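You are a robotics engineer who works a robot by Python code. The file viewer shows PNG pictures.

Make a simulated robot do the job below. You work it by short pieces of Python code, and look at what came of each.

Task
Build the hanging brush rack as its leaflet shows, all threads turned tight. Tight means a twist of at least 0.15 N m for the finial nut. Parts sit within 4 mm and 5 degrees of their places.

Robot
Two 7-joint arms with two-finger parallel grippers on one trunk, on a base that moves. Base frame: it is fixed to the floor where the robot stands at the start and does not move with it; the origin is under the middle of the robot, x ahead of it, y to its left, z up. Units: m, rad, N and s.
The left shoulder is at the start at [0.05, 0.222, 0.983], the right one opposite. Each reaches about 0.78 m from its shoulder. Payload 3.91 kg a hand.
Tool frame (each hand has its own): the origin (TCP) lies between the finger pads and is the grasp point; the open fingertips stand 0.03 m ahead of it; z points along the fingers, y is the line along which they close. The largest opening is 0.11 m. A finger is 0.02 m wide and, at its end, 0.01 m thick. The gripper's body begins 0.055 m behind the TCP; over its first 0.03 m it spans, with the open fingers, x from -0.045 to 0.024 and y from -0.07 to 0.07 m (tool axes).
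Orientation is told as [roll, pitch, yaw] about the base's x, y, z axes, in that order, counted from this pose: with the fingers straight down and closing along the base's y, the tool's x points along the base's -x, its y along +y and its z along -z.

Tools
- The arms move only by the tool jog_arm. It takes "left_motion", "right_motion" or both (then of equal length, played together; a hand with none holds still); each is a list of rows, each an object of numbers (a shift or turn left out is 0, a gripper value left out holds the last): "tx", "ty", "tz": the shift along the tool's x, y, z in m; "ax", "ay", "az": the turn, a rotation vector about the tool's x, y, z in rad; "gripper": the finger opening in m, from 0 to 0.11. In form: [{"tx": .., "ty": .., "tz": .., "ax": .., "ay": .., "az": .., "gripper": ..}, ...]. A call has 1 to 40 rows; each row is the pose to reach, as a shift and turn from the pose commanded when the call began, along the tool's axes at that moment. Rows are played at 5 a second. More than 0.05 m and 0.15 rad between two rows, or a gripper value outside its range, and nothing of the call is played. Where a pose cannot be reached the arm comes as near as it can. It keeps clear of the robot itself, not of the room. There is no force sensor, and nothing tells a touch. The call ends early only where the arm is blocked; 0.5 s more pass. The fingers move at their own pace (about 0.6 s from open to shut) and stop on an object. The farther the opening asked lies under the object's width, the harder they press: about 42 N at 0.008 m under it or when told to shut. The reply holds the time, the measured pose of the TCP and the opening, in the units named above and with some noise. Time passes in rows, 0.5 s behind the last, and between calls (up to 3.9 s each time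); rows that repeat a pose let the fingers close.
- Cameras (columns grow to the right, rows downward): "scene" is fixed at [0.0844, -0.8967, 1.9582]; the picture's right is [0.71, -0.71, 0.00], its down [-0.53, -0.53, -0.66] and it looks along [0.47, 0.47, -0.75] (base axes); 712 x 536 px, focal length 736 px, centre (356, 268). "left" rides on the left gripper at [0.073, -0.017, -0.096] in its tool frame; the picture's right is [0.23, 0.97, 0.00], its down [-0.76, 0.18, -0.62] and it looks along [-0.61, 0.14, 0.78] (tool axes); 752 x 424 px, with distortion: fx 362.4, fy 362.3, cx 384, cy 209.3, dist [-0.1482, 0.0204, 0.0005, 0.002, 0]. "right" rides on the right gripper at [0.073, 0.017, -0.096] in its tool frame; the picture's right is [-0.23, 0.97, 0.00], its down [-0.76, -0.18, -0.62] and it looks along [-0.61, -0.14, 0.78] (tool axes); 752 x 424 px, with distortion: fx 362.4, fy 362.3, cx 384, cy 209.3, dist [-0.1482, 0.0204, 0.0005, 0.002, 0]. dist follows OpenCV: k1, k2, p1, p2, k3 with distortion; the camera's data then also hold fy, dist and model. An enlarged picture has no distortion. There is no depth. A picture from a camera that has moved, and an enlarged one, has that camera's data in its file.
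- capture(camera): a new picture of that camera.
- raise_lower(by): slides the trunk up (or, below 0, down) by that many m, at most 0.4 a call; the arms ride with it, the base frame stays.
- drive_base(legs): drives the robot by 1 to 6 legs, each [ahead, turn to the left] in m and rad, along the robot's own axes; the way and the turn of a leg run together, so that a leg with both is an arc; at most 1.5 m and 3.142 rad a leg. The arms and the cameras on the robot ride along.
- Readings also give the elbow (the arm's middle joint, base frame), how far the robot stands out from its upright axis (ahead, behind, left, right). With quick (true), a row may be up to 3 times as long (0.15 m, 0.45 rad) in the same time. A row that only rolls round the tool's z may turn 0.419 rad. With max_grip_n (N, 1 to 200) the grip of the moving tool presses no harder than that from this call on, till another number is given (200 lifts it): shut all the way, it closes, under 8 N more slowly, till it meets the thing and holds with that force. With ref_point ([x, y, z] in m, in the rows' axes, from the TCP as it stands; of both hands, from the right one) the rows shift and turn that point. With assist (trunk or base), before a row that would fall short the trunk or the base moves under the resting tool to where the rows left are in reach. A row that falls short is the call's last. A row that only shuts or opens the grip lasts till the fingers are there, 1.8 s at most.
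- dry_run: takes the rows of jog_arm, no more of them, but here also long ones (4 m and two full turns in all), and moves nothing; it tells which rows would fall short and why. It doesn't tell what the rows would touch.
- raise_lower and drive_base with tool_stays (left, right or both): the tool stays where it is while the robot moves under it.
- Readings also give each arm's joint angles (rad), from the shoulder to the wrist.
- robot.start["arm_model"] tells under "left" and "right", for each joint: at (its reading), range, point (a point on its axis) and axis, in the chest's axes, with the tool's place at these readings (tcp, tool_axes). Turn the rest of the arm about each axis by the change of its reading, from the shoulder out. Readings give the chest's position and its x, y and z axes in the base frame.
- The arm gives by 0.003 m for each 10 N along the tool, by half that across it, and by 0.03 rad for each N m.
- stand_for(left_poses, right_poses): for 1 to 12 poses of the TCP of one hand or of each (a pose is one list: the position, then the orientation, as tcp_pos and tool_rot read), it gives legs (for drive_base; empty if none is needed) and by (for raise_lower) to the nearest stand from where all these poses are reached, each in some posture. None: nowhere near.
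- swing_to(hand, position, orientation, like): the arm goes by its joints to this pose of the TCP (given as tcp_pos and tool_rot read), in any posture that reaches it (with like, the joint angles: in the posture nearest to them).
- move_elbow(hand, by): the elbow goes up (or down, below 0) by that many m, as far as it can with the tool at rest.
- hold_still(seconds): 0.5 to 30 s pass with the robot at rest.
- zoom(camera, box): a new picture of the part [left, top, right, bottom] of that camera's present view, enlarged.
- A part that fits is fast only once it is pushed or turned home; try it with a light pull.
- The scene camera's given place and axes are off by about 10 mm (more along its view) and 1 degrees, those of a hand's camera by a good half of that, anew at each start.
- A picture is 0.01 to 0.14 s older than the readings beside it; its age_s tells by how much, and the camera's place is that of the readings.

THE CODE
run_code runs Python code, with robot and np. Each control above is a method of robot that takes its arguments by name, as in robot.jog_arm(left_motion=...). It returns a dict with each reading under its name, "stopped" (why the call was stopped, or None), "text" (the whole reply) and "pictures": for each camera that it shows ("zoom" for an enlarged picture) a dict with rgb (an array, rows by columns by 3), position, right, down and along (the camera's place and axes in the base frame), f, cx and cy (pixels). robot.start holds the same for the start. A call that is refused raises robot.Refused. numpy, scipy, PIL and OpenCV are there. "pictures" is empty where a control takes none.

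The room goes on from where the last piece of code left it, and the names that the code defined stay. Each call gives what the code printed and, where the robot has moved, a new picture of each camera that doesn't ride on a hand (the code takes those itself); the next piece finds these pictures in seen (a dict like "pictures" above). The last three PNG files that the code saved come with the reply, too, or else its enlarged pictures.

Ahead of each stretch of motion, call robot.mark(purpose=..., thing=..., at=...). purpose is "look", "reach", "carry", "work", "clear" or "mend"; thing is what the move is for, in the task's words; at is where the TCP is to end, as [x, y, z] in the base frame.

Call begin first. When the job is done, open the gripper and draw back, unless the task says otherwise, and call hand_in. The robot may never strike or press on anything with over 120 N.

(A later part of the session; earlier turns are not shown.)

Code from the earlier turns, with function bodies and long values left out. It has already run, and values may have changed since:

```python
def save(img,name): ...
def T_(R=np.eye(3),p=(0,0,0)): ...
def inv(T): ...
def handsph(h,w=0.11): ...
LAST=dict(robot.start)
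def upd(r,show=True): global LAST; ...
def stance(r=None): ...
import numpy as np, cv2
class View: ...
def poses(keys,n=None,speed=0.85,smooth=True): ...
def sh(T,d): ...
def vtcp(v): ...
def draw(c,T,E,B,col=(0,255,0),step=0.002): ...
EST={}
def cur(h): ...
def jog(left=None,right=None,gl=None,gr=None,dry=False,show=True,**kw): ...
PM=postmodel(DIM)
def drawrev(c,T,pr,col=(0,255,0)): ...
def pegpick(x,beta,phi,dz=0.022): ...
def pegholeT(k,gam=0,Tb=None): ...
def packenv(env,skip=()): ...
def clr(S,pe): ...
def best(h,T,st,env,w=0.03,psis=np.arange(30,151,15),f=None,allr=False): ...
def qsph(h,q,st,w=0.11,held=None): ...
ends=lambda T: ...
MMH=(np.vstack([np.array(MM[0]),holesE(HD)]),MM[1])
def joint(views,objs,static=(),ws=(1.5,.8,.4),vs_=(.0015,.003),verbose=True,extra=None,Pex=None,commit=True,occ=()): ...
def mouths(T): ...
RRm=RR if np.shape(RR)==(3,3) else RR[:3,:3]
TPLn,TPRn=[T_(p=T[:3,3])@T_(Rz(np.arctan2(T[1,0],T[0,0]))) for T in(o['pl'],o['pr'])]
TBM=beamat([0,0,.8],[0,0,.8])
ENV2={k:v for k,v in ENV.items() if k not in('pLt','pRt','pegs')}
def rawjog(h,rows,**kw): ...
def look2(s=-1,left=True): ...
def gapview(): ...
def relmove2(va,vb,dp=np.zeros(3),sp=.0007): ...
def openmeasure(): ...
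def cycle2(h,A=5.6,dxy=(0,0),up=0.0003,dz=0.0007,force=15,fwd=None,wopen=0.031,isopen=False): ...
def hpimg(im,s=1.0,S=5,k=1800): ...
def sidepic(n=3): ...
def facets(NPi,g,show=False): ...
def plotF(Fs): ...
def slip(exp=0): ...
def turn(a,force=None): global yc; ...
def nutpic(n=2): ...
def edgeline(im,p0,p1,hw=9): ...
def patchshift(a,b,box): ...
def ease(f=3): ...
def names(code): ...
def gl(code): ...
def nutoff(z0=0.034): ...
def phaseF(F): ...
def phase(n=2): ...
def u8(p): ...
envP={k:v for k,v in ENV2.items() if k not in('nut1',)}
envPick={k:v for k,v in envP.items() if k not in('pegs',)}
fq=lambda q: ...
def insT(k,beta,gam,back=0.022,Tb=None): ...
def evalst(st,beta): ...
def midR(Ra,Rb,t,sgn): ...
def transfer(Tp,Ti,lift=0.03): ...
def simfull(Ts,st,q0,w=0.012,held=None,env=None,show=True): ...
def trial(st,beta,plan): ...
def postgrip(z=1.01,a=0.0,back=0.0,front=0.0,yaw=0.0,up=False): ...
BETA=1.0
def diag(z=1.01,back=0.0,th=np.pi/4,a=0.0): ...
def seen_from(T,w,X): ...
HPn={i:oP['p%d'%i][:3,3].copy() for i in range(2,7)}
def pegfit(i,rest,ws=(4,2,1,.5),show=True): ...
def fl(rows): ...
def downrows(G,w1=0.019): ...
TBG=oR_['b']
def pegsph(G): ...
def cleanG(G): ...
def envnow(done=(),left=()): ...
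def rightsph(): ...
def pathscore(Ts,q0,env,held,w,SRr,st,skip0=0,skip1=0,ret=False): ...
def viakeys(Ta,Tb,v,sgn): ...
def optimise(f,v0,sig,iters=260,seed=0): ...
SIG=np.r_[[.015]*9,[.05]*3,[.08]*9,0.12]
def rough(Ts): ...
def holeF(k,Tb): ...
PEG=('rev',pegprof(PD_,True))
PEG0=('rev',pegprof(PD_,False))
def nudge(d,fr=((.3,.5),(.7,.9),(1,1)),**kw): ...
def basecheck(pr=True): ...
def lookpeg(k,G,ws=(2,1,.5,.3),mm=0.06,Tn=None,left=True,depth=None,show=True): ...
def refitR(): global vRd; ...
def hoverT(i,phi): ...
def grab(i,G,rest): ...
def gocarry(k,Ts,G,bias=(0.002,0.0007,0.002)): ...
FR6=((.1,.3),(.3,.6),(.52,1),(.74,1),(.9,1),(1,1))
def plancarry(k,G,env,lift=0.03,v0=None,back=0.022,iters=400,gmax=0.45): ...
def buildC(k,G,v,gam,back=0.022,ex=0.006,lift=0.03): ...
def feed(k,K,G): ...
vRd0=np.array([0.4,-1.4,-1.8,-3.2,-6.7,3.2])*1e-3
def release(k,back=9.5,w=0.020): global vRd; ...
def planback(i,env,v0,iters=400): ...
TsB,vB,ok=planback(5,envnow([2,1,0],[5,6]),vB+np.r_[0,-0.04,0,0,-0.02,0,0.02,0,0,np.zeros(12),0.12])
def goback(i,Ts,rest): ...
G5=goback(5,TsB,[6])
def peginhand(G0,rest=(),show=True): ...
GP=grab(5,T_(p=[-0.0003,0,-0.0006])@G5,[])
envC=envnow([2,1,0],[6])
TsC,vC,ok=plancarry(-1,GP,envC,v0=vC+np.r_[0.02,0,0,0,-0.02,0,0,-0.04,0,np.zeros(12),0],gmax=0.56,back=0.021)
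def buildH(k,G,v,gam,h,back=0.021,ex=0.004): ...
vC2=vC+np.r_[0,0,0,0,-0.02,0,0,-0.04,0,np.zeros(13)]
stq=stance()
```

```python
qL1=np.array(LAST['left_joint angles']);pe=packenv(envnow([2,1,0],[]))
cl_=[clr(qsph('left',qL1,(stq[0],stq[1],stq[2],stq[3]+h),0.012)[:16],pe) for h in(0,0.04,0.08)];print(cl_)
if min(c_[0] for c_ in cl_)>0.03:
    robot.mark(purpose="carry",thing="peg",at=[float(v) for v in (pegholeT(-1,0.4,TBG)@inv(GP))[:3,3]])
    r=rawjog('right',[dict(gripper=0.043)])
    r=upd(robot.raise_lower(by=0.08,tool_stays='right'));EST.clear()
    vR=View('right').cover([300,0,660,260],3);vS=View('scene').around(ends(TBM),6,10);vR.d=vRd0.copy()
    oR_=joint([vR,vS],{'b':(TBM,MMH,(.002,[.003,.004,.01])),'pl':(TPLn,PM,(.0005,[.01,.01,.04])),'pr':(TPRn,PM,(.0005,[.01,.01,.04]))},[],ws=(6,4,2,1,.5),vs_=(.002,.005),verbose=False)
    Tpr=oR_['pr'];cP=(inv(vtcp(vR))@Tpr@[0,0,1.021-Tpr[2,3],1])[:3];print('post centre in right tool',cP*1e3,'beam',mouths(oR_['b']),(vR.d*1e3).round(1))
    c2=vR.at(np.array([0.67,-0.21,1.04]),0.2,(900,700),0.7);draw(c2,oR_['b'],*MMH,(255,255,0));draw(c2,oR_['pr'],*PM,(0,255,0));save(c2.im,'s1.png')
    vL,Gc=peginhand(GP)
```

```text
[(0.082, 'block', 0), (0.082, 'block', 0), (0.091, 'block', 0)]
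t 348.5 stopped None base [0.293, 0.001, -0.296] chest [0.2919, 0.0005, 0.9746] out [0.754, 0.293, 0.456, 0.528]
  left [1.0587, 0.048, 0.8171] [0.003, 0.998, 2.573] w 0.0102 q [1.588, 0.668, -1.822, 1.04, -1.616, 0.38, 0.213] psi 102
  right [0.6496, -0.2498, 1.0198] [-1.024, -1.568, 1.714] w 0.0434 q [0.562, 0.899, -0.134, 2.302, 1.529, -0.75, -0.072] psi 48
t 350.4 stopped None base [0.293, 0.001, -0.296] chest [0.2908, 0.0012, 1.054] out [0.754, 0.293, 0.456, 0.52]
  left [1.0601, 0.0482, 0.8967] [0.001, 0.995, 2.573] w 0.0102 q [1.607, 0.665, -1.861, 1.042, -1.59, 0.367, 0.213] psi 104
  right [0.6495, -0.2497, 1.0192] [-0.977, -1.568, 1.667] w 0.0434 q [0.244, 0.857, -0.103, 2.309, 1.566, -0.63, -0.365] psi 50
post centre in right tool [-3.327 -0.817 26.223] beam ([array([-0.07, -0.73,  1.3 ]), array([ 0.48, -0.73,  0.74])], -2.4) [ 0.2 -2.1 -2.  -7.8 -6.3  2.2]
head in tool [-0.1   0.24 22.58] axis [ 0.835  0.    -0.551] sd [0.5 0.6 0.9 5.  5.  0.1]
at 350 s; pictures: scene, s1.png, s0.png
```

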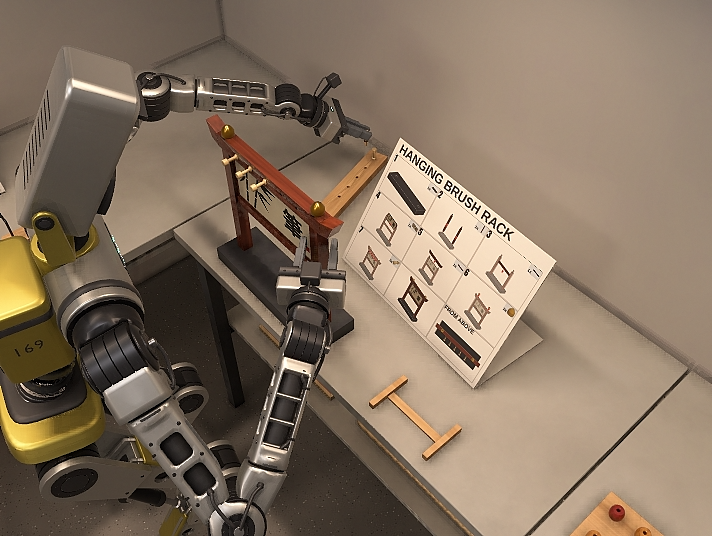

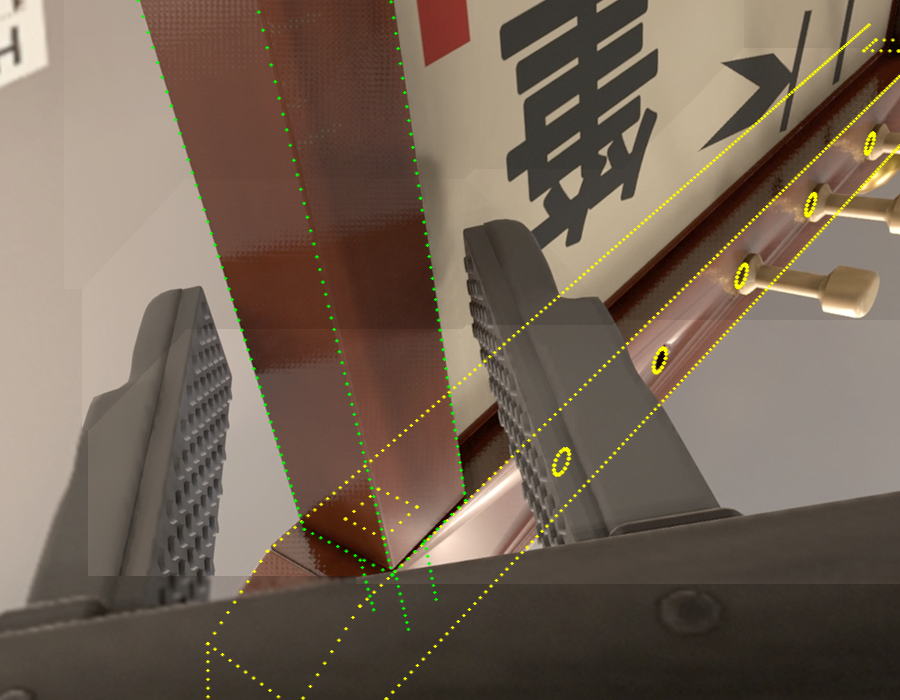

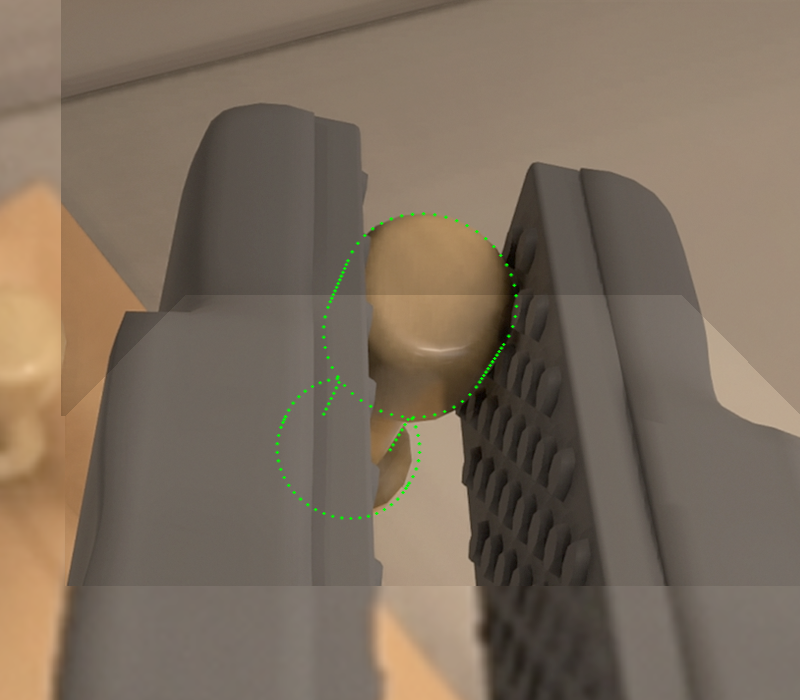

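```python
vRd=vR.d.copy();vRd0=vRd.copy()
envC=envnow([2,1,0],[6])
vC[-1]=0.35;vC[2]+=0.03
TsC,vC,ok=plancarry(-1,GP,envC,lift=0.005,v0=vC,gmax=0.45,back=0.021)
print(np.array([T[:3,3] for T in TsC]).round(3).tolist())
if ok:
    Ts=[sh(T,np.array([0.001,0.0003,-0.001])*max(0,1-(len(TsC)-1-j)/3)) for j,T in enumerate(TsC)]
    Rc=cur('right');n_=len(Ts);TsR=[Rc@T_(p=np.array([0,-0.0005,0.002])*min(1,(j+1)/3)) for j in range(n_)]
    robot.mark(purpose="carry",thing="peg",at=[float(v) for v in Ts[-1][:3,3]+0.02*RRm[:,0]])
    r=jog(left=Ts,right=TsR,gr=[.043,.042,.040,.038,.036,.034,.031,.027]+[0.0]*(n_-8));refitR();K=lookpeg(-1,GP)
```

```text
score 0.00 gam 0.45
n 23 margin 0.43 dq 0.11 room (0.03, 'beam', 33) peg 0.033 body 0.071 right 0.082 q6 0.39 end [ 2.5   0.32 -1.67  2.08 -1.43  1.2  -0.96] psi 131
[((0.03, 'beam'), 0.033), ((0.031, 'in0'), 0.024), ((0.03, 'in0'), 0.017), ((0.026, 'in0'), 0.011), ((0.024, 'in0'), 0.008)]
seated, open: (0.009, 'in0', 17) to right arm 0.074
every row is in reach True
[[1.06, 0.048, 0.908], [1.054, 0.046, 0.926], [1.037, 0.039, 0.946], [1.015, 0.03, 0.963], [0.987, 0.019, 0.979], [0.957, 0.007, 0.994], [0.928, -0.004, 1.01], [0.899, -0.015, 1.031], [0.873, -0.025, 1.053], [0.85, -0.034, 1.074], [0.827, -0.042, 1.094], [0.805, -0.05, 1.111], [0.783, -0.058, 1.127], [0.76, -0.067, 1.139], [0.738, -0.075, 1.149], [0.718, -0.082, 1.157], [0.697, -0.091, 1.161], [0.671, -0.101, 1.16], [0.644, -0.112, 1.153], [0.621, -0.121, 1.142], [0.603, -0.129, 1.125], [0.603, -0.131, 1.107], [0.607, -0.131, 1.096]]
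t 355.5 stopped None base [0.293, 0.001, -0.296] chest [0.2905, 0.0008, 1.057] out [0.457, 0.293, 0.35, 0.519]
  left [0.6059, -0.1306, 1.0934] [-0.52, -0.523, 0.191] w 0.0102 q [2.419, 0.316, -1.607, 2.096, -1.478, 1.271, -0.932] psi 127
  right [0.6521, -0.2495, 1.0196] [-1.544, -1.567, 2.236] w 0.0332 q [0.253, 0.85, -0.117, 2.304, 1.559, -0.628, -0.368] psi 49
   err left [-1.9  0.3 -1.7] [ 2. -2.  5.]
   err right [ 0.7 -0.7  0.4] [-0. -2.  2.]
vRd [ 0.3 -2.  -2.2 -3.8 -5.   2.8]
tip vs hole [-10.62   0.24  -1.74] axis y,z mrad [-7. 11.] sd [0.19 0.45 0.22] | by left cam+grasp [-9.71 -0.04 -3.3 ] [ 4. -2.]
 beam ([array([0.36, 0.07, 0.64]), array([ 1.07,  0.07, -0.18])], -2.9) w 0.0102
at 355 s; pictures: scene, s0.png
```

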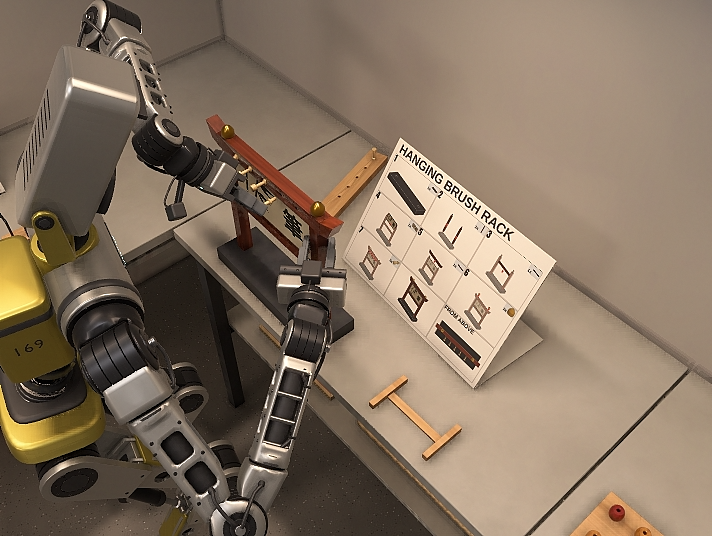

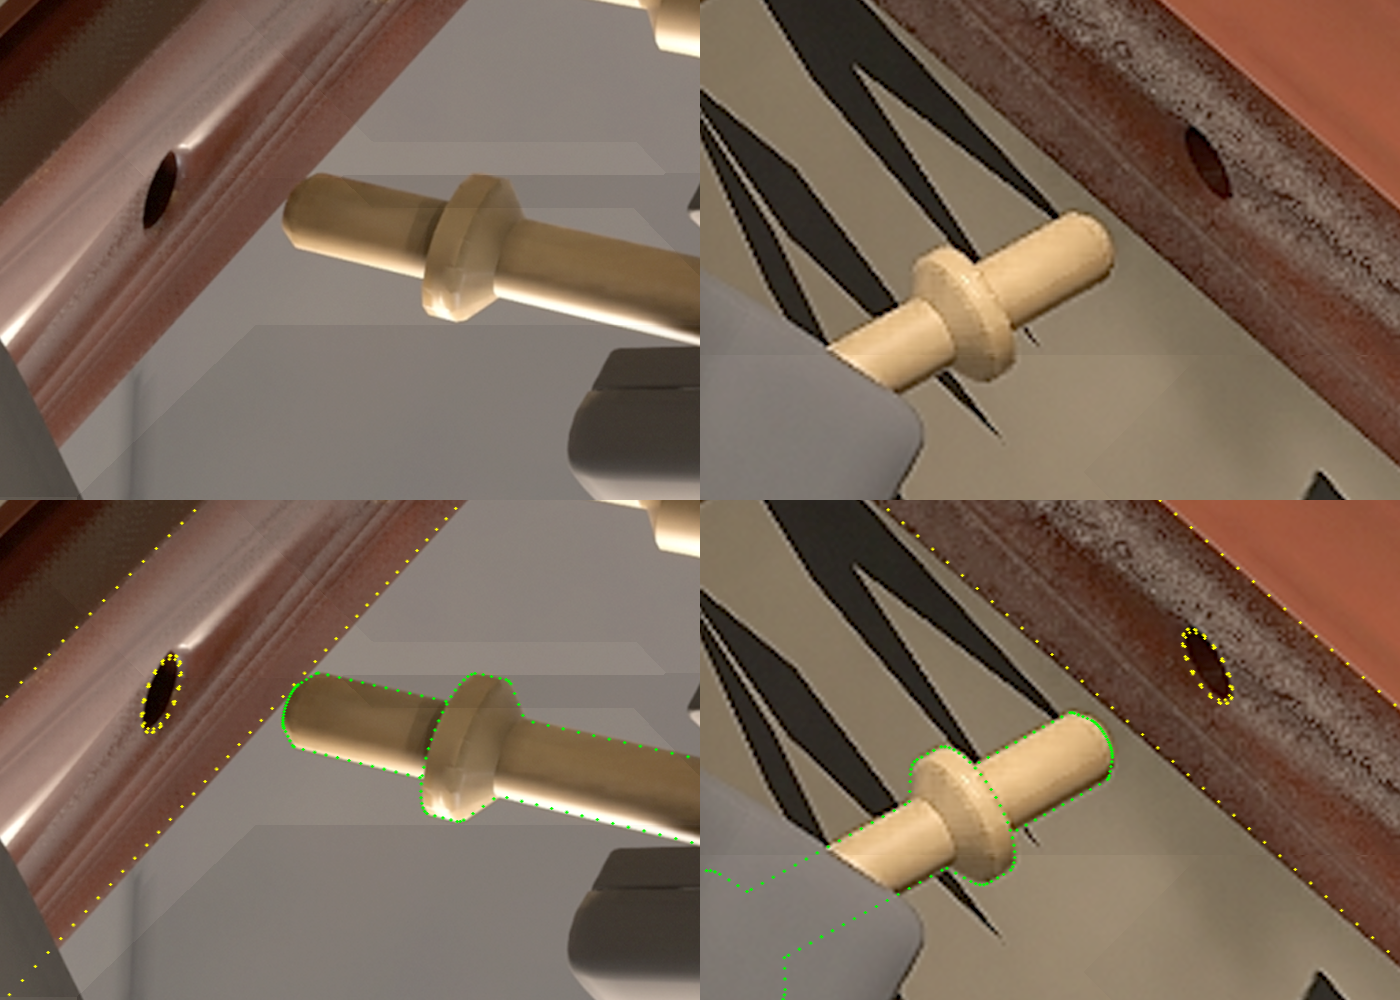

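```python
GP2=inv(vtcp(K['V'][2]))@K['o']['n'];vRd0=vRd.copy()
r=nudge([8.2,0.1,1.6])
K=lookpeg(-1,GP2)
```

```text
t 356.6 stopped None base [0.293, 0.001, -0.296] chest [0.2905, 0.0008, 1.057] out [0.457, 0.293, 0.352, 0.519]
  left [0.6155, -0.132, 1.0952] [-0.529, -0.527, 0.195] w 0.0102 q [2.409, 0.326, -1.616, 2.084, -1.494, 1.265, -0.953] psi 126
  right [0.6522, -0.2495, 1.0196] [-1.495, -1.568, 2.187] w 0.0332 q [0.253, 0.85, -0.117, 2.304, 1.559, -0.628, -0.367] psi 49
   err left [ 1.4 -0.7  0.2] [-7. -5. -1.]
tip vs hole [-1.89  0.04  0.37] axis y,z mrad [-15.  17.] sd [0.2  0.46 0.21] | by left cam+grasp [-1.85  0.01  0.22] [-7. 16.]
 beam ([array([ 0.33, -0.04,  0.72]), array([ 0.98, -0.04, -0.1 ])], -4.3) w 0.0102
at 357 s; pictures: scene, s0.png
```

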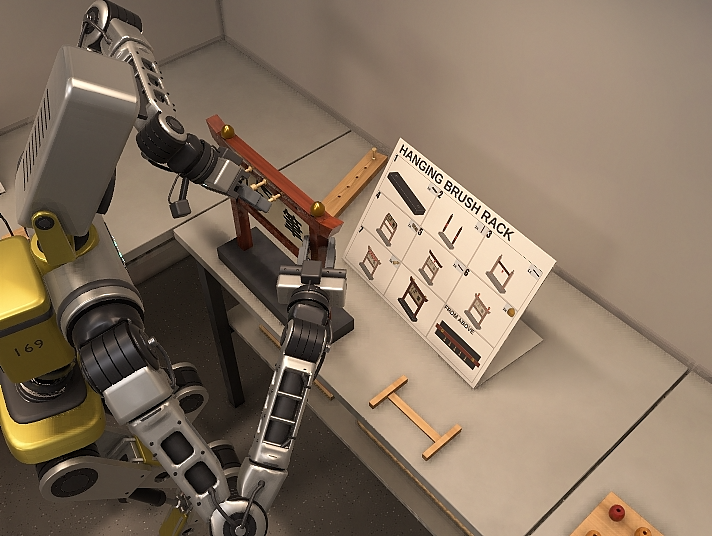

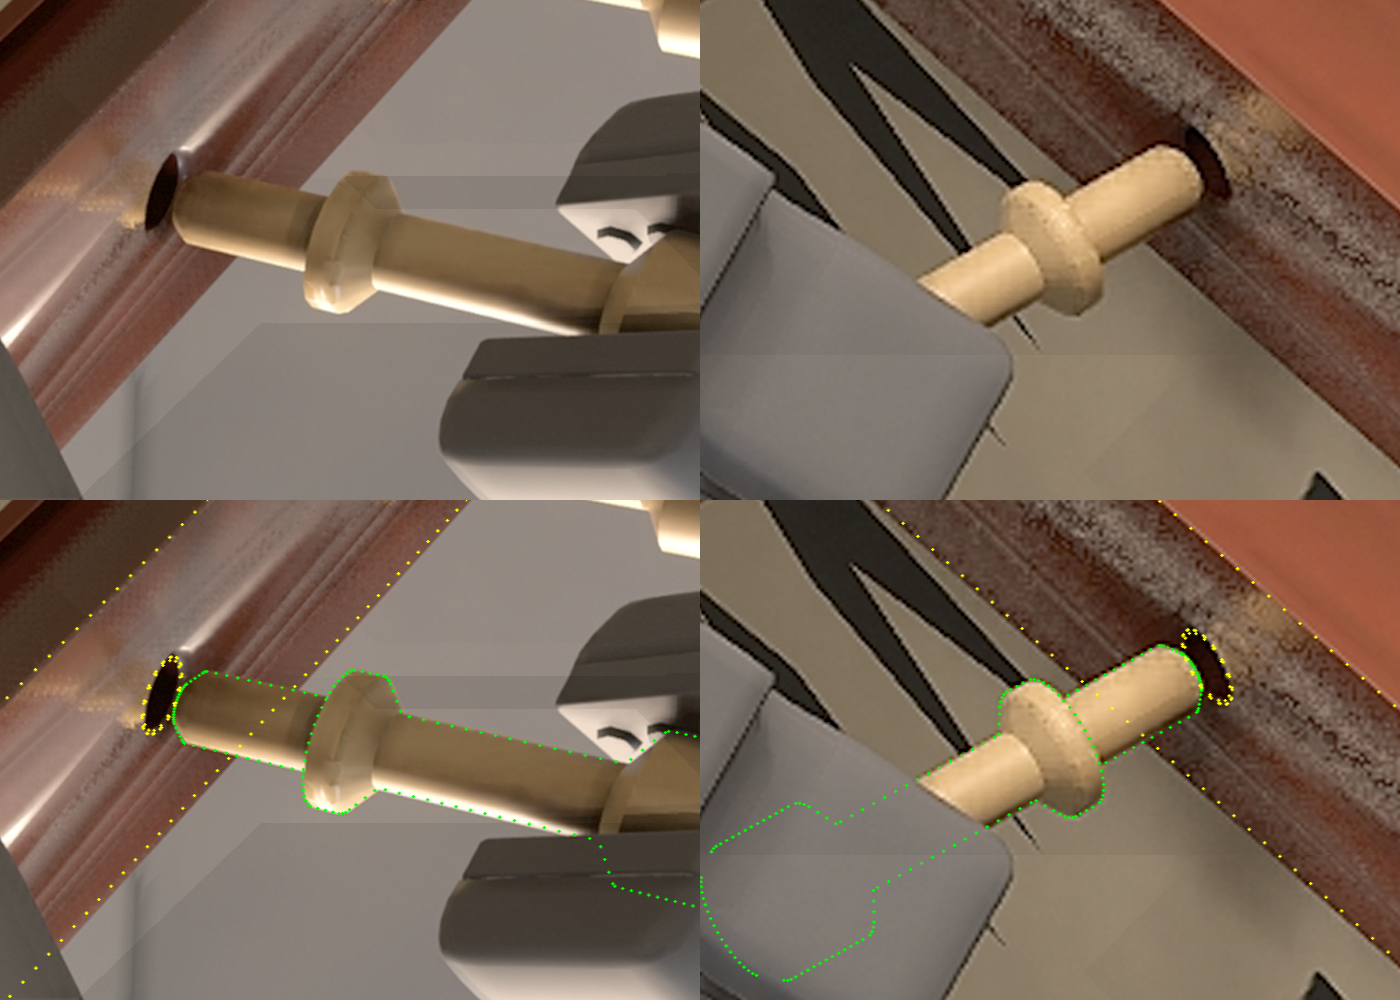

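```python
TBG0=TBG.copy()
def feed(k,K,G):
    global TBG
    t=K['tip']*1e3
    robot.mark(purpose="work",thing="peg",at=[float(v) for v in cur('left')[:3,3]+(0.012-K['tip'][0])*RRm[:,0]])
    r=nudge([4.2-t[0],0.8*(0.3-t[1]),0.8*(-0.05-t[2])],fr=((.15,.8),(.4,1),(.7,1),(1,1)))
    K=lookpeg(k,G)
    if K['tip'][0]>0.002 and np.hypot(*K['tip'][1:])<0.0009:
        r=nudge([15.7+2.8-K['tip'][0]*1e3,0,0],fr=FR6)
        TBG=sh(TBG0,0.0034*RRm[:,0])
        try:refitR();K=lookpeg(k,G);basecheck()
        finally:TBG=TBG0.copy()
    return K
K=feed(-1,K,GP2)
```

```text
t 357.7 stopped None base [0.293, 0.001, -0.296] chest [0.2907, 0.0008, 1.057] out [0.458, 0.293, 0.353, 0.519]
  left [0.6203, -0.1316, 1.0951] [-0.524, -0.522, 0.191] w 0.0102 q [2.4, 0.332, -1.621, 2.07, -1.496, 1.264, -0.972] psi 125
  right [0.6537, -0.2489, 1.0198] [-0.652, -1.567, 1.343] w 0.0332 q [0.257, 0.852, -0.119, 2.302, 1.557, -0.63, -0.361] psi 49
   err left [-1.3  0.8  0.2] [ 3.  6. -1.]
tip vs hole [ 2.81  0.42 -0.06] axis y,z mrad [-5. 16.] sd [0.2  0.46 0.23] | by left cam+grasp [2.64 0.27 0.06] [-7. 11.]
 beam ([array([ 0.94, -0.1 ,  0.81]), array([ 1.48, -0.09,  0.02])], -1.9) w 0.0102
t 359.2 stopped None base [0.293, 0.001, -0.296] chest [0.292, 0.0014, 1.0555] out [0.459, 0.293, 0.357, 0.518]
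  left [0.6316, -0.1326, 1.095] [-0.523, -0.518, 0.187] w 0.0102 q [2.395, 0.344, -1.646, 2.046, -1.496, 1.241, -1.016] psi 124
  right [0.6542, -0.2493, 1.0219] [0.737, -1.567, -0.049] w 0.033 q [0.267, 0.848, -0.126, 2.297, 1.548, -0.632, -0.351] psi 49
   err left [-4.3  0.5 -0.1] [ 0.  4. -4.]
vRd [ 0.9 -3.2 -1.7 -4.5 -6.5  1.6]
tip vs hole [11.3   1.06 -0.37] axis y,z mrad [ 0. 23.] sd [0.23 0.47 0.23] | by left cam+grasp [11.21  0.36  0.28] [-7. 16.]
 beam ([array([ 4.  , -0.54,  1.19]), array([ 3.61, -0.54,  0.48])], 2.2) w 0.0102
 base shift mm [ 0.02  0.03 -0.04] turn mrad [-0.4  2.1 -0.4]
at 359 s; pictures: scene, s0.png
```

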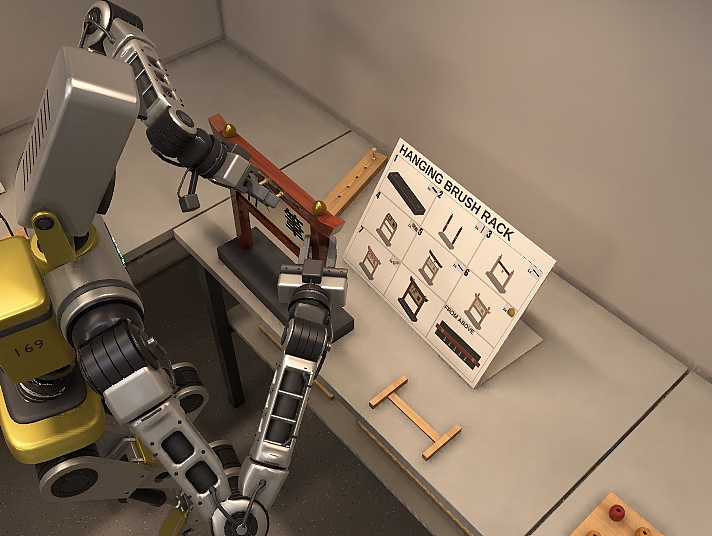

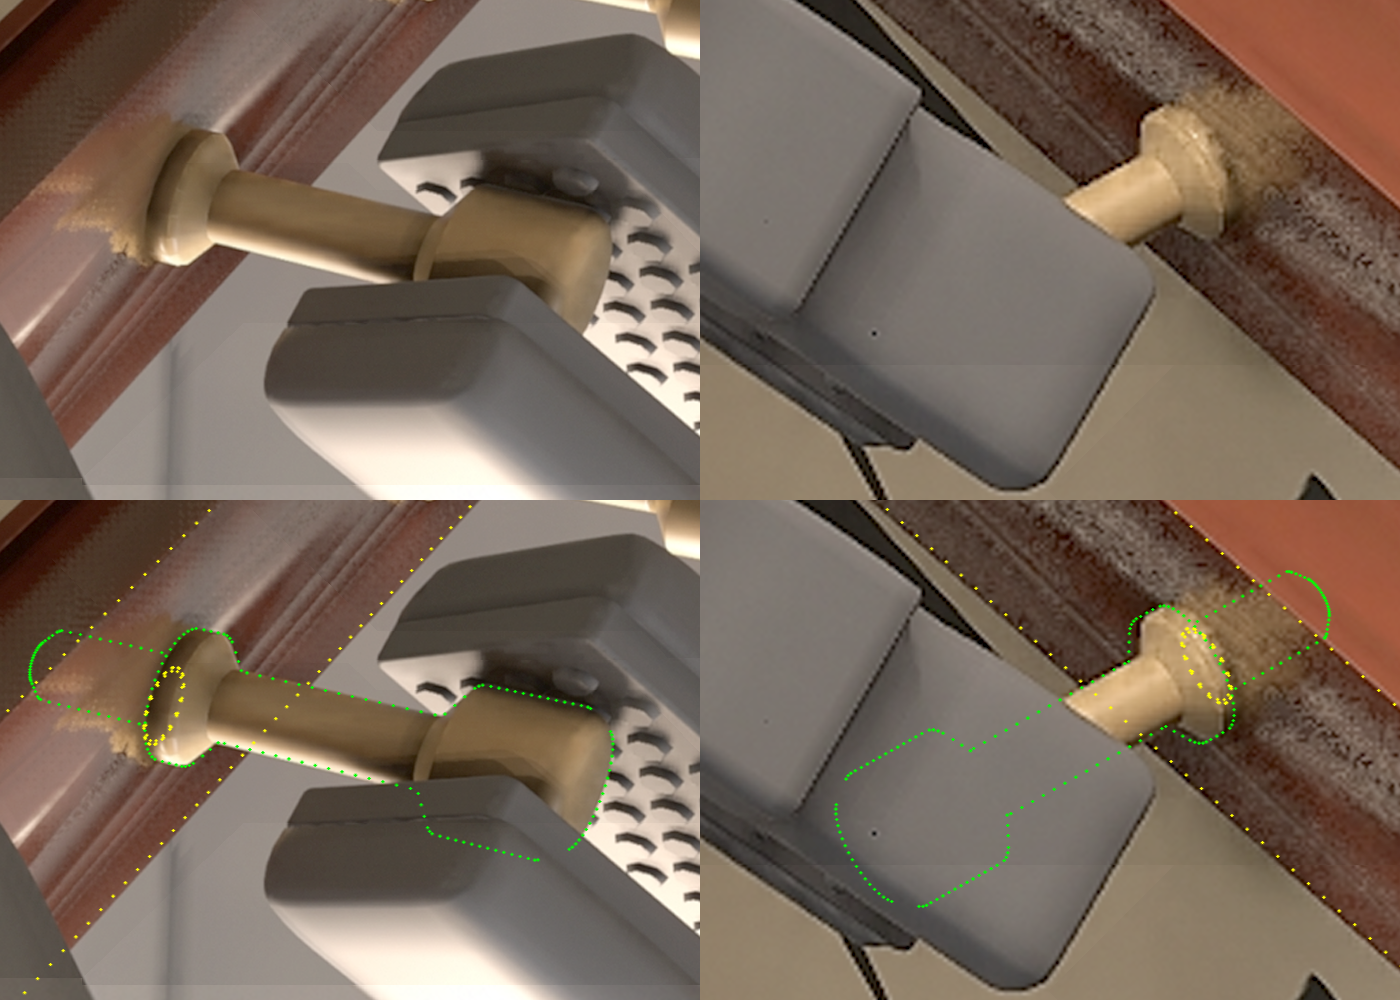

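```python
r=nudge([2.0,0,0.3],fr=((.5,1),(1,1)))
TBG=sh(TBG0,0.0045*RRm[:,0])
try:refitR();K=lookpeg(-1,GP2);basecheck()
finally:TBG=TBG0.copy()
```

```text
t 359.8 stopped None base [0.293, 0.001, -0.296] chest [0.2919, 0.0014, 1.0555] out [0.46, 0.293, 0.358, 0.518]
  left [0.6333, -0.1343, 1.0952] [-0.523, -0.516, 0.186] w 0.0102 q [2.391, 0.346, -1.646, 2.042, -1.496, 1.239, -1.023] psi 124
  right [0.6561, -0.2495, 1.0208] [1.047, -1.568, -0.36] w 0.033 q [0.271, 0.846, -0.127, 2.295, 1.548, -0.632, -0.349] psi 49
   err left [-0.3 -1.5 -0.1] [-0.  2. -1.]
vRd [ 1.6 -3.3 -1.6 -8.1 -2.7  2. ]
tip vs hole [11.41  1.13 -0.64] axis y,z mrad [-2. 20.] sd [0.23 0.47 0.24] | by left cam+grasp [11.47  0.16  0.37] [-9. 17.]
 beam ([array([ 5.37, -0.46,  1.15]), array([ 4.83, -0.46,  0.35])], 2.9) w 0.0102
 base shift mm [ 0.03  0.03 -0.04] turn mrad [-0.4  2.2 -0.4]
at 360 s; pictures: scene, s0.png
```

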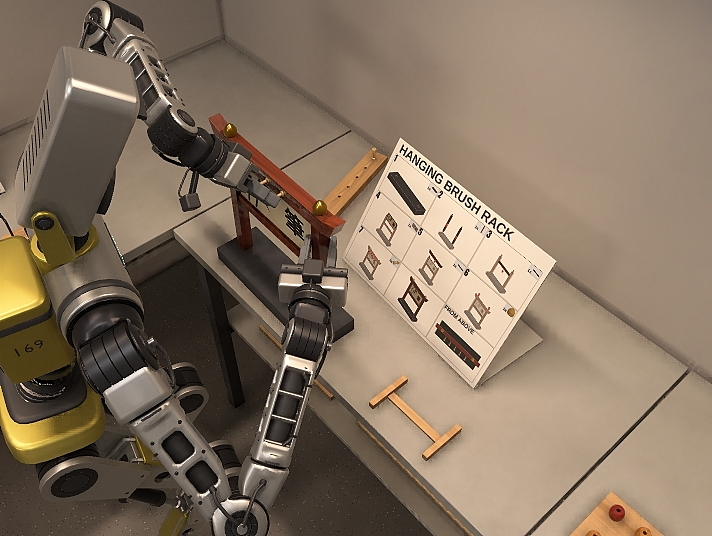

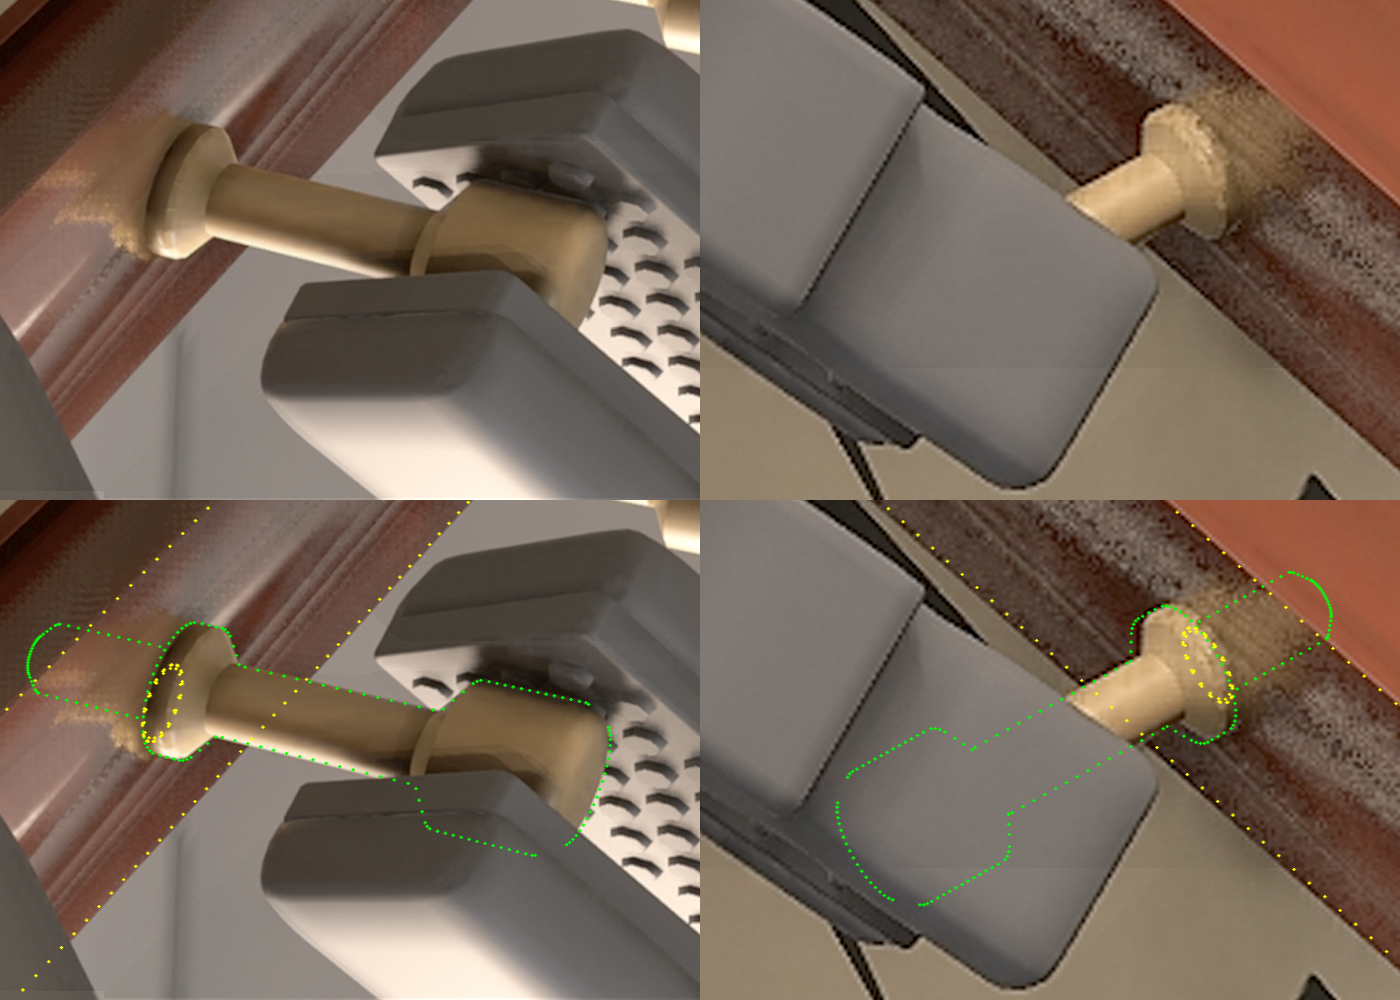

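```python
K=release(-1,11.5,0.021)
vB[-1]=-0.3
def planback(i,env,v0,iters=400,lo=-0.95,hi=-0.15):
    L_=cur('left');q0=LAST['left_joint angles'];st=stance();SRr=rightsph();Ta=sh(L_,-0.012*L_[:3,2]-0.008*RRm[:,0]+[0,0,0.003]);Tb=sh(Ta,[0,0,0.026])
    def build(v):
        Th=hoverT(i,np.clip(v[-1],lo,hi));return poses([L_,Ta,Tb]+viakeys(Tb,Th,v,-1)+[Th],speed=0.95)
    def f(v):Ts=build(v);return pathscore(Ts,q0,env,None,0.024,SRr,st,3,2)-rough(Ts)
    v,sb=optimise(f,v0,SIG*np.r_[np.ones(21),0.5],iters);v[-1]=np.clip(v[-1],lo,hi)
    Ts=build(v);print('score %.2f phi %.2f'%(sb,v[-1]));rec=pathscore(Ts,q0,env,None,0.020,SRr,st,3,2,True);print([r_[7][:2] for r_ in rec[:5]],[r_[7][:2] for r_ in rec[-3:]])
    print(np.array([T[:3,3] for T in Ts]).round(3).tolist());ok=min(r_[7][0] for r_ in rec[1:3])>0.006 and min(r_[7][0] for r_ in rec[3:-2])>0.024 and min(r_[0] for r_ in rec)>0.15
    Tp=pegpick(HPn[i],BETA,v[-1]);ext=poses([Ts[-1],Tp],3);pathscore(ext,rec[-1][8],env,None,0.02,SRr,st,0,0,True)
    tx=jog(left=Ts+ext,dry=True);print(tx[:250],ok);return Ts,v,ok and 'every row' in tx
TsB,vB,ok=planback(6,envnow([2,1,0,-1],[6]),vB+np.r_[0,-0.04,0,0,-0.02,0,0.02,0,0.01,np.zeros(13)],lo=-0.35)
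```

```text
t 361.1 stopped None base [0.293, 0.001, -0.296] chest [0.2921, 0.0012, 1.0556] out [0.457, 0.293, 0.355, 0.519]
  left [0.6267, -0.1333, 1.0967] [-0.529, -0.525, 0.195] w 0.0211 q [2.403, 0.339, -1.637, 2.058, -1.496, 1.251, -0.991] psi 125
  right [0.6525, -0.2481, 1.0196] [-1.432, -1.566, 2.127] w 0.0331 q [0.255, 0.852, -0.115, 2.304, 1.56, -0.63, -0.367] psi 49
   err left [ 4.9 -0.1  1.5] [ -3. -10.   6.]
vRd [ 1.4 -2.9 -1.7 -3.3 -7.9  4.6]
tip vs hole [11.43  1.39 -0.88] axis y,z mrad [0. 2.] sd [0.42 0.39 0.27]
 beam ([array([ 0.04, -0.7 ,  1.22]), array([ 0.57, -0.7 ,  0.53])], -2.9) w 0.0211
score -0.07 phi -0.32
n 25 margin 0.44 dq 0.15 room (0.031, 'beL', 12) peg 9.000 body 0.076 right 0.085 q6 0.42 end [ 1.45  0.56 -1.76  0.9  -2.18  0.42  0.82] psi 101
[(0.001, 'in-1'), (0.01, 'in-1'), (0.029, 'in-1'), (0.031, 'beam'), (0.031, 'beam')] [(0.033, 'hp6'), (0.023, 'hp6'), (0.018, 'hp6')]
[[0.618, -0.13, 1.102], [0.612, -0.128, 1.118], [0.616, -0.126, 1.142], [0.636, -0.117, 1.152], [0.661, -0.106, 1.158], [0.691, -0.094, 1.161], [0.717, -0.087, 1.16], [0.736, -0.083, 1.156], [0.752, -0.079, 1.149], [0.768, -0.076, 1.14], [0.784, -0.073, 1.13], [0.804, -0.068, 1.117], [0.83, -0.06, 1.102], [0.858, -0.049, 1.08], [0.885, -0.035, 1.054], [0.912, -0.021, 1.026], [0.94, -0.006, 0.996], [0.967, 0.008, 0.967], [0.994, 0.021, 0.938], [1.021, 0.032, 0.911], [1.042, 0.041, 0.89], [1.058, 0.048, 0.873], [1.07, 0.052, 0.86], [1.079, 0.056, 0.851], [1.083, 0.057, 0.846]]
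n 3 margin 0.71 dq 0.08 room (-0.001, 'hp6', 33) peg 9.000 body 0.226 right 0.304 q6 0.34 end [ 1.39  0.45 -1.75  0.69 -2.05  0.34  0.66] psi 101
every row is in reach True
at 361 s; pictures: scene, s0.png
```

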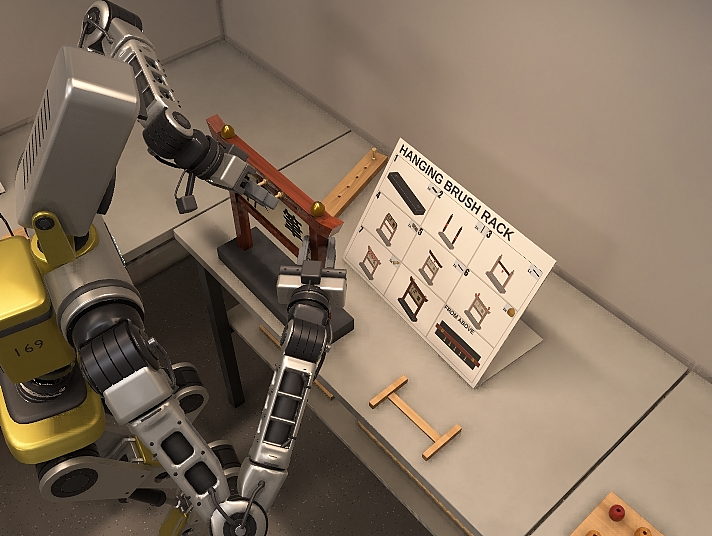

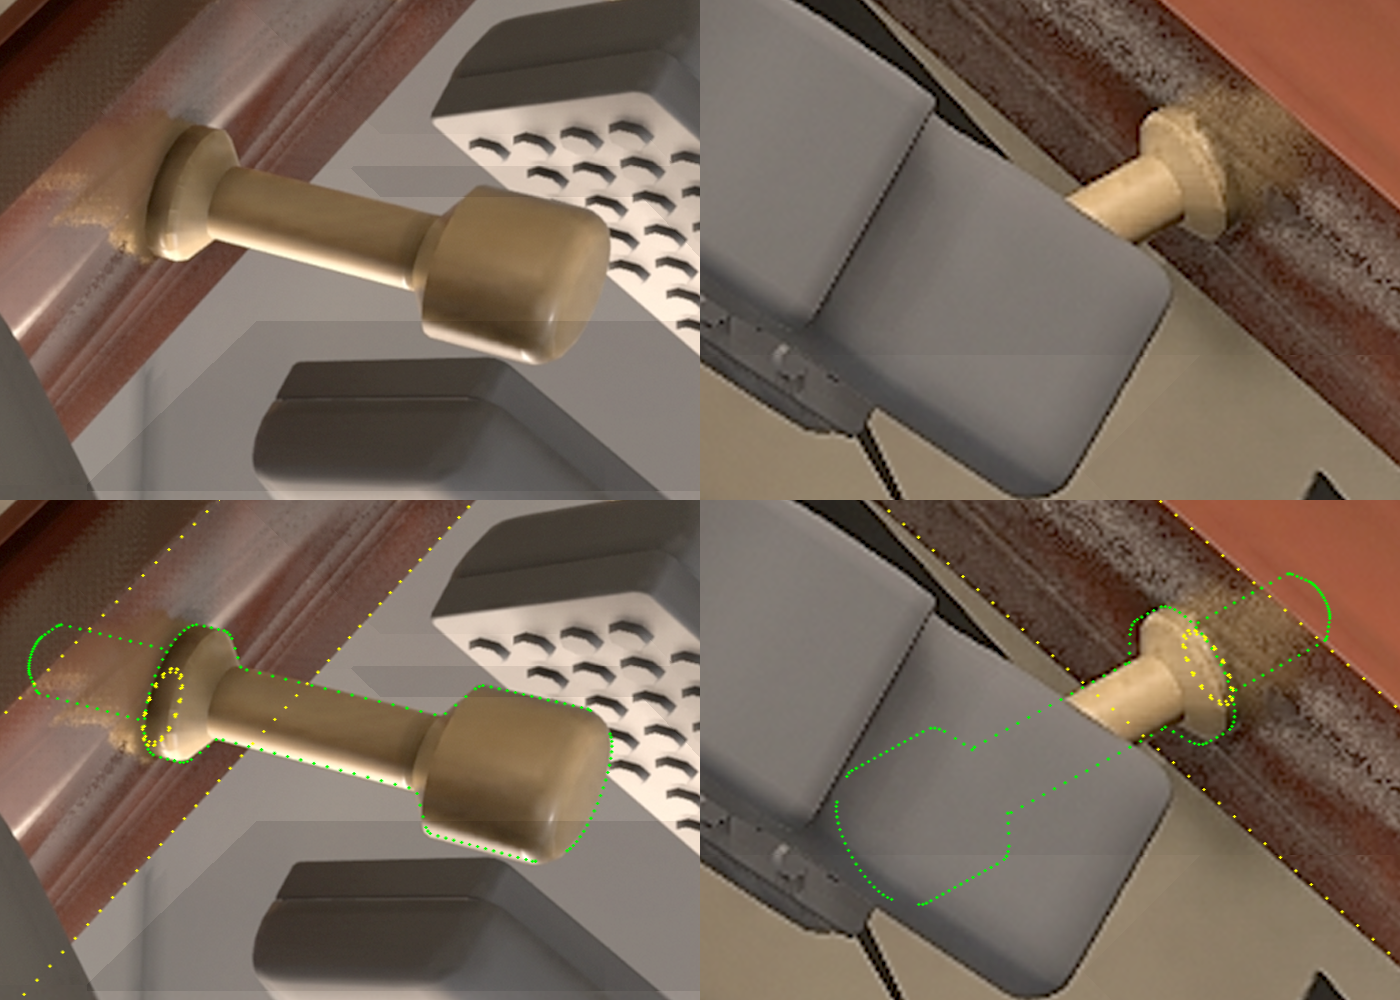

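```python
G6=goback(6,TsB,[])
Tp_=pegpick(HPn[6],BETA,vB[-1]);S_=handsph('left',0.028);S_[:,:3]=S_[:,:3]@Tp_[:3,:3].T+Tp_[:3,3];print(clr(S_,packenv({'wall':ENV2['wall']})))
print('by readings',((inv(cur('left'))@np.r_[HPn[6]+[0,0,.0255],1])[:3]*1e3).round(2))
save(robot.capture(camera='left')['pictures']['left']['rgb'],'l.png')
```

```text
t 366.5 stopped None base [0.293, 0.001, -0.296] chest [0.2911, 0.0011, 1.0559] out [0.773, 0.293, 0.422, 0.519]
  left [1.0847, 0.0578, 0.8454] [-0.008, 1.0, 2.814] w 0.0279 q [1.442, 0.546, -1.74, 0.88, -2.173, 0.426, 0.789] psi 100
  right [0.6524, -0.2482, 1.0197] [-0.79, -1.566, 1.485] w 0.0331 q [0.255, 0.853, -0.115, 2.304, 1.56, -0.632, -0.365] psi 49
   err left [ 1.3  0.4 -0.5] [ 4. -1.  1.]
true-reading [-1.7  0.3  1.5] [ 1.9  6.4 -2.2] sd [1.1 1.2 1.5 6.3 5.6 7.6]
head in tool [-16.99   0.62  50.02] axis [ 0.838 -0.004 -0.546]
(0.038, 'wall', 25)
by readings [-16.96   0.96  47.61]
at 367 s; pictures: scene, s0.png, l.png
```

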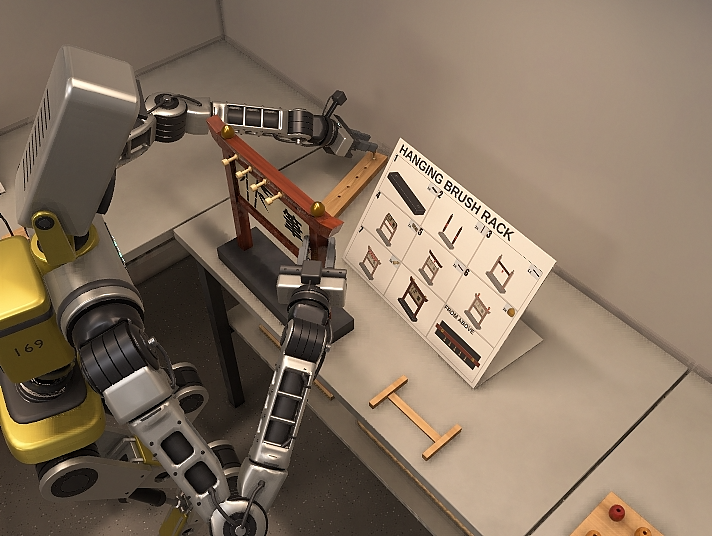

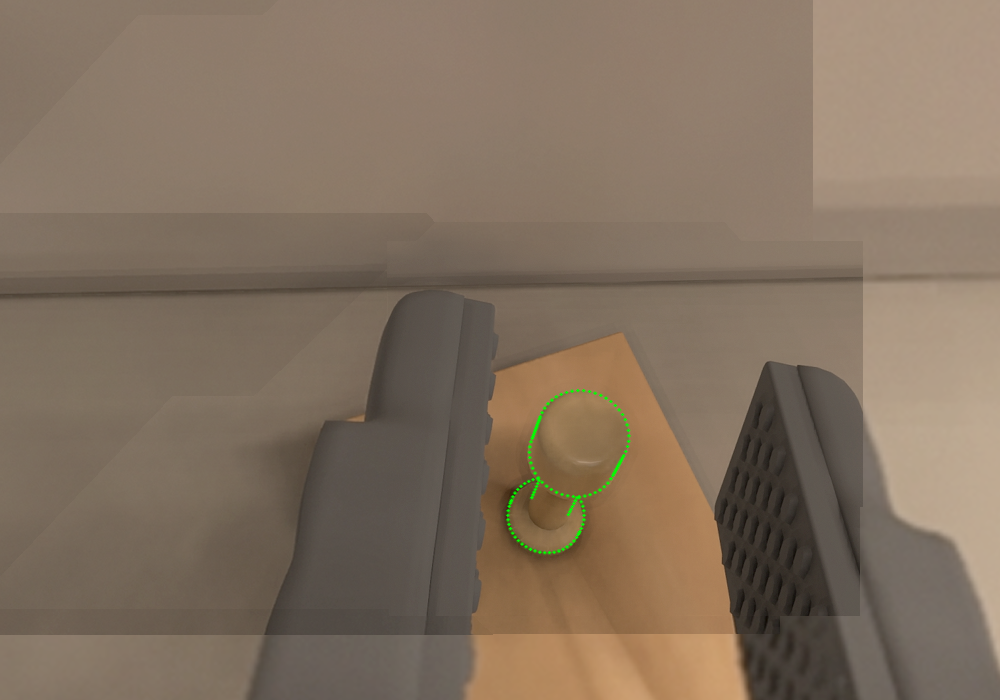

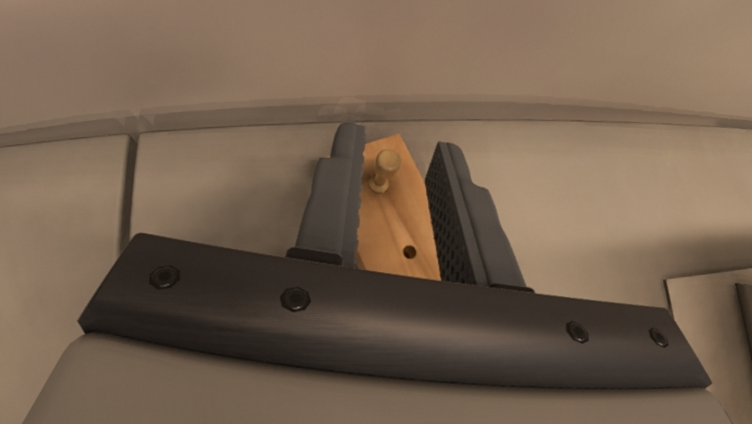

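```python
GP=grab(6,T_(p=[0.0005,0,-0.001])@G6,[])
envC=envnow([2,1,0,-1],[])
vC[-1]=0.4
TsC,vC,ok=plancarry(-2,GP,envC,lift=0.03,v0=vC+np.r_[0.02,0,-0.02,0,-0.02,0,0,-0.04,0,np.zeros(13)],gmax=0.5,back=0.021)
print(np.array([T[:3,3] for T in TsC]).round(3).tolist())
```

```text
t 368.7 stopped None base [0.293, 0.001, -0.296] chest [0.291, 0.0011, 1.0559] out [0.786, 0.293, 0.39, 0.519]
  left [1.0958, 0.0522, 0.818] [-0.008, 1.0, 2.814] w 0.01 q [1.382, 0.44, -1.737, 0.674, -2.035, 0.342, 0.634] psi 100
  right [0.6524, -0.2482, 1.0197] [-0.801, -1.565, 1.494] w 0.0331 q [0.255, 0.853, -0.115, 2.304, 1.56, -0.632, -0.365] psi 49
head in tool [-0.37  0.04 22.6 ] axis [ 0.837 -0.004 -0.546] sd [0.6 0.7 0.9 5.  5.  0.1]
score -0.19 gam 0.50
n 26 margin 0.50 dq 0.15 room (0.03, 'beam', 33) peg 0.031 body 0.078 right 0.060 q6 0.37 end [ 2.17  0.19 -1.42  1.98 -1.67  1.46 -0.9 ] psi 112
[((0.03, 'beam'), 0.031), ((0.03, 'in-1'), 0.023), ((0.029, 'in-1'), 0.016), ((0.026, 'in-1'), 0.011), ((0.024, 'in-1'), 0.007)]
seated, open: (0.008, 'in-1', 17) to right arm 0.055
every row is in reach True
[[1.096, 0.052, 0.829], [1.096, 0.052, 0.847], [1.091, 0.05, 0.871], [1.076, 0.041, 0.898], [1.052, 0.029, 0.922], [1.025, 0.014, 0.945], [0.997, -0.0, 0.964], [0.97, -0.014, 0.984], [0.944, -0.027, 1.006], [0.923, -0.038, 1.024], [0.903, -0.047, 1.039], [0.885, -0.056, 1.054], [0.868, -0.064, 1.067], [0.851, -0.072, 1.079], [0.832, -0.081, 1.091], [0.811, -0.09, 1.104], [0.787, -0.101, 1.118], [0.76, -0.113, 1.133], [0.732, -0.124, 1.148], [0.703, -0.135, 1.159], [0.669, -0.148, 1.16], [0.64, -0.159, 1.152], [0.615, -0.167, 1.139], [0.599, -0.173, 1.123], [0.599, -0.175, 1.105], [0.603, -0.175, 1.095]]
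at 369 s; pictures: scene, s0.png
```

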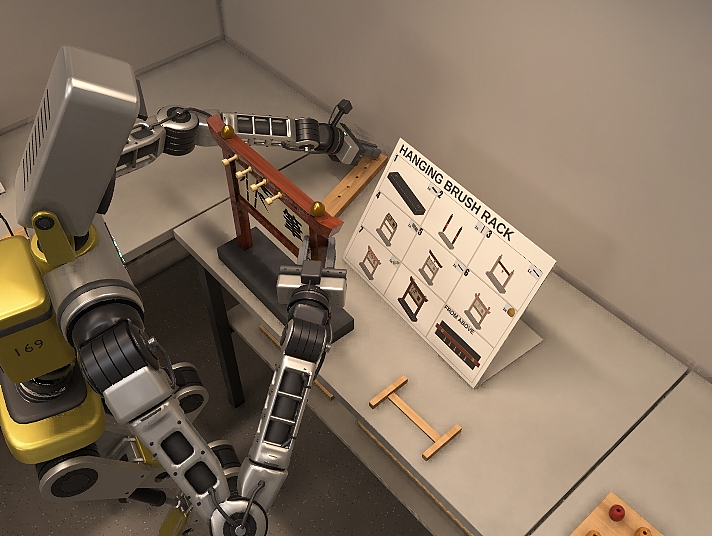

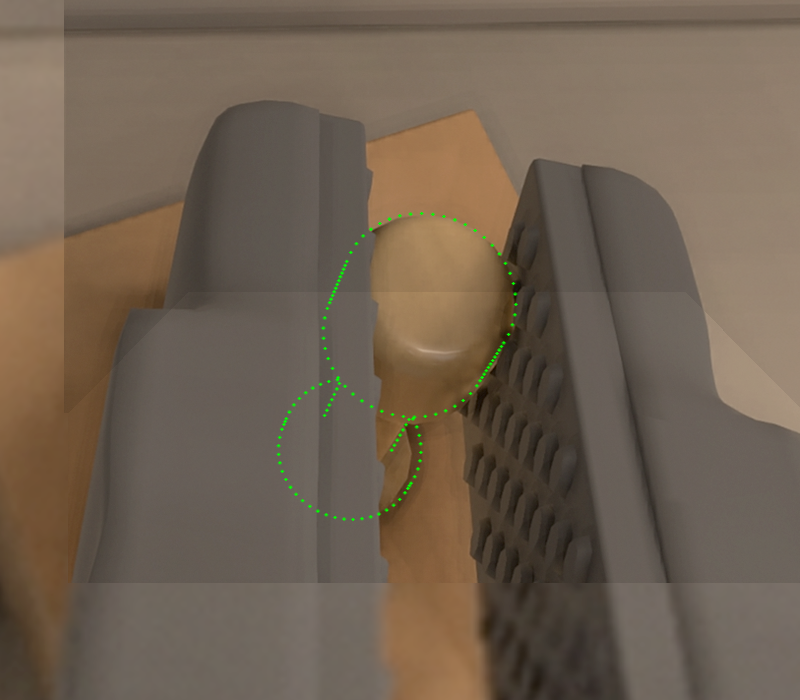

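```python
K=gocarry(-2,TsC,GP,bias=(0.001,0.0003,0.0))
c=K['V'][2].at(holeF(-2,TBG)[:3,3],0.25,(1200,700),0.7);draw(c,K['o']['b'],*MMH,(255,255,0));drawrev(c,K['o']['n'],PEG[1]);save(c.im,'s1.png')
```

```text
t 374.6 stopped None base [0.293, 0.001, -0.296] chest [0.2911, 0.0011, 1.0558] out [0.457, 0.293, 0.318, 0.519]
  left [0.6042, -0.1714, 1.0934] [-0.579, -0.494, 0.212] w 0.01 q [2.353, 0.209, -1.58, 1.99, -1.548, 1.262, -0.892] psi 125
  right [0.6525, -0.2482, 1.0196] [-1.385, -1.567, 2.079] w 0.0331 q [0.253, 0.852, -0.115, 2.304, 1.562, -0.63, -0.368] psi 49
   err left [ 0.4  3.3 -2.1] [-4.  8. -1.]
vRd [ 1.9 -3.3 -1.2 -2.8 -8.9  5.7]
tip vs hole [-7.72  3.8  -2.33] axis y,z mrad [4. 7.] sd [0.35 0.95 0.46] | by left cam+grasp [-8.31  2.91 -2.73] [  3. -11.]
 beam ([array([ 0.3 , -0.38,  0.97]), array([ 0.81, -0.38,  0.31])], -2.2) w 0.01
at 375 s; pictures: scene, s0.png, s1.png
```

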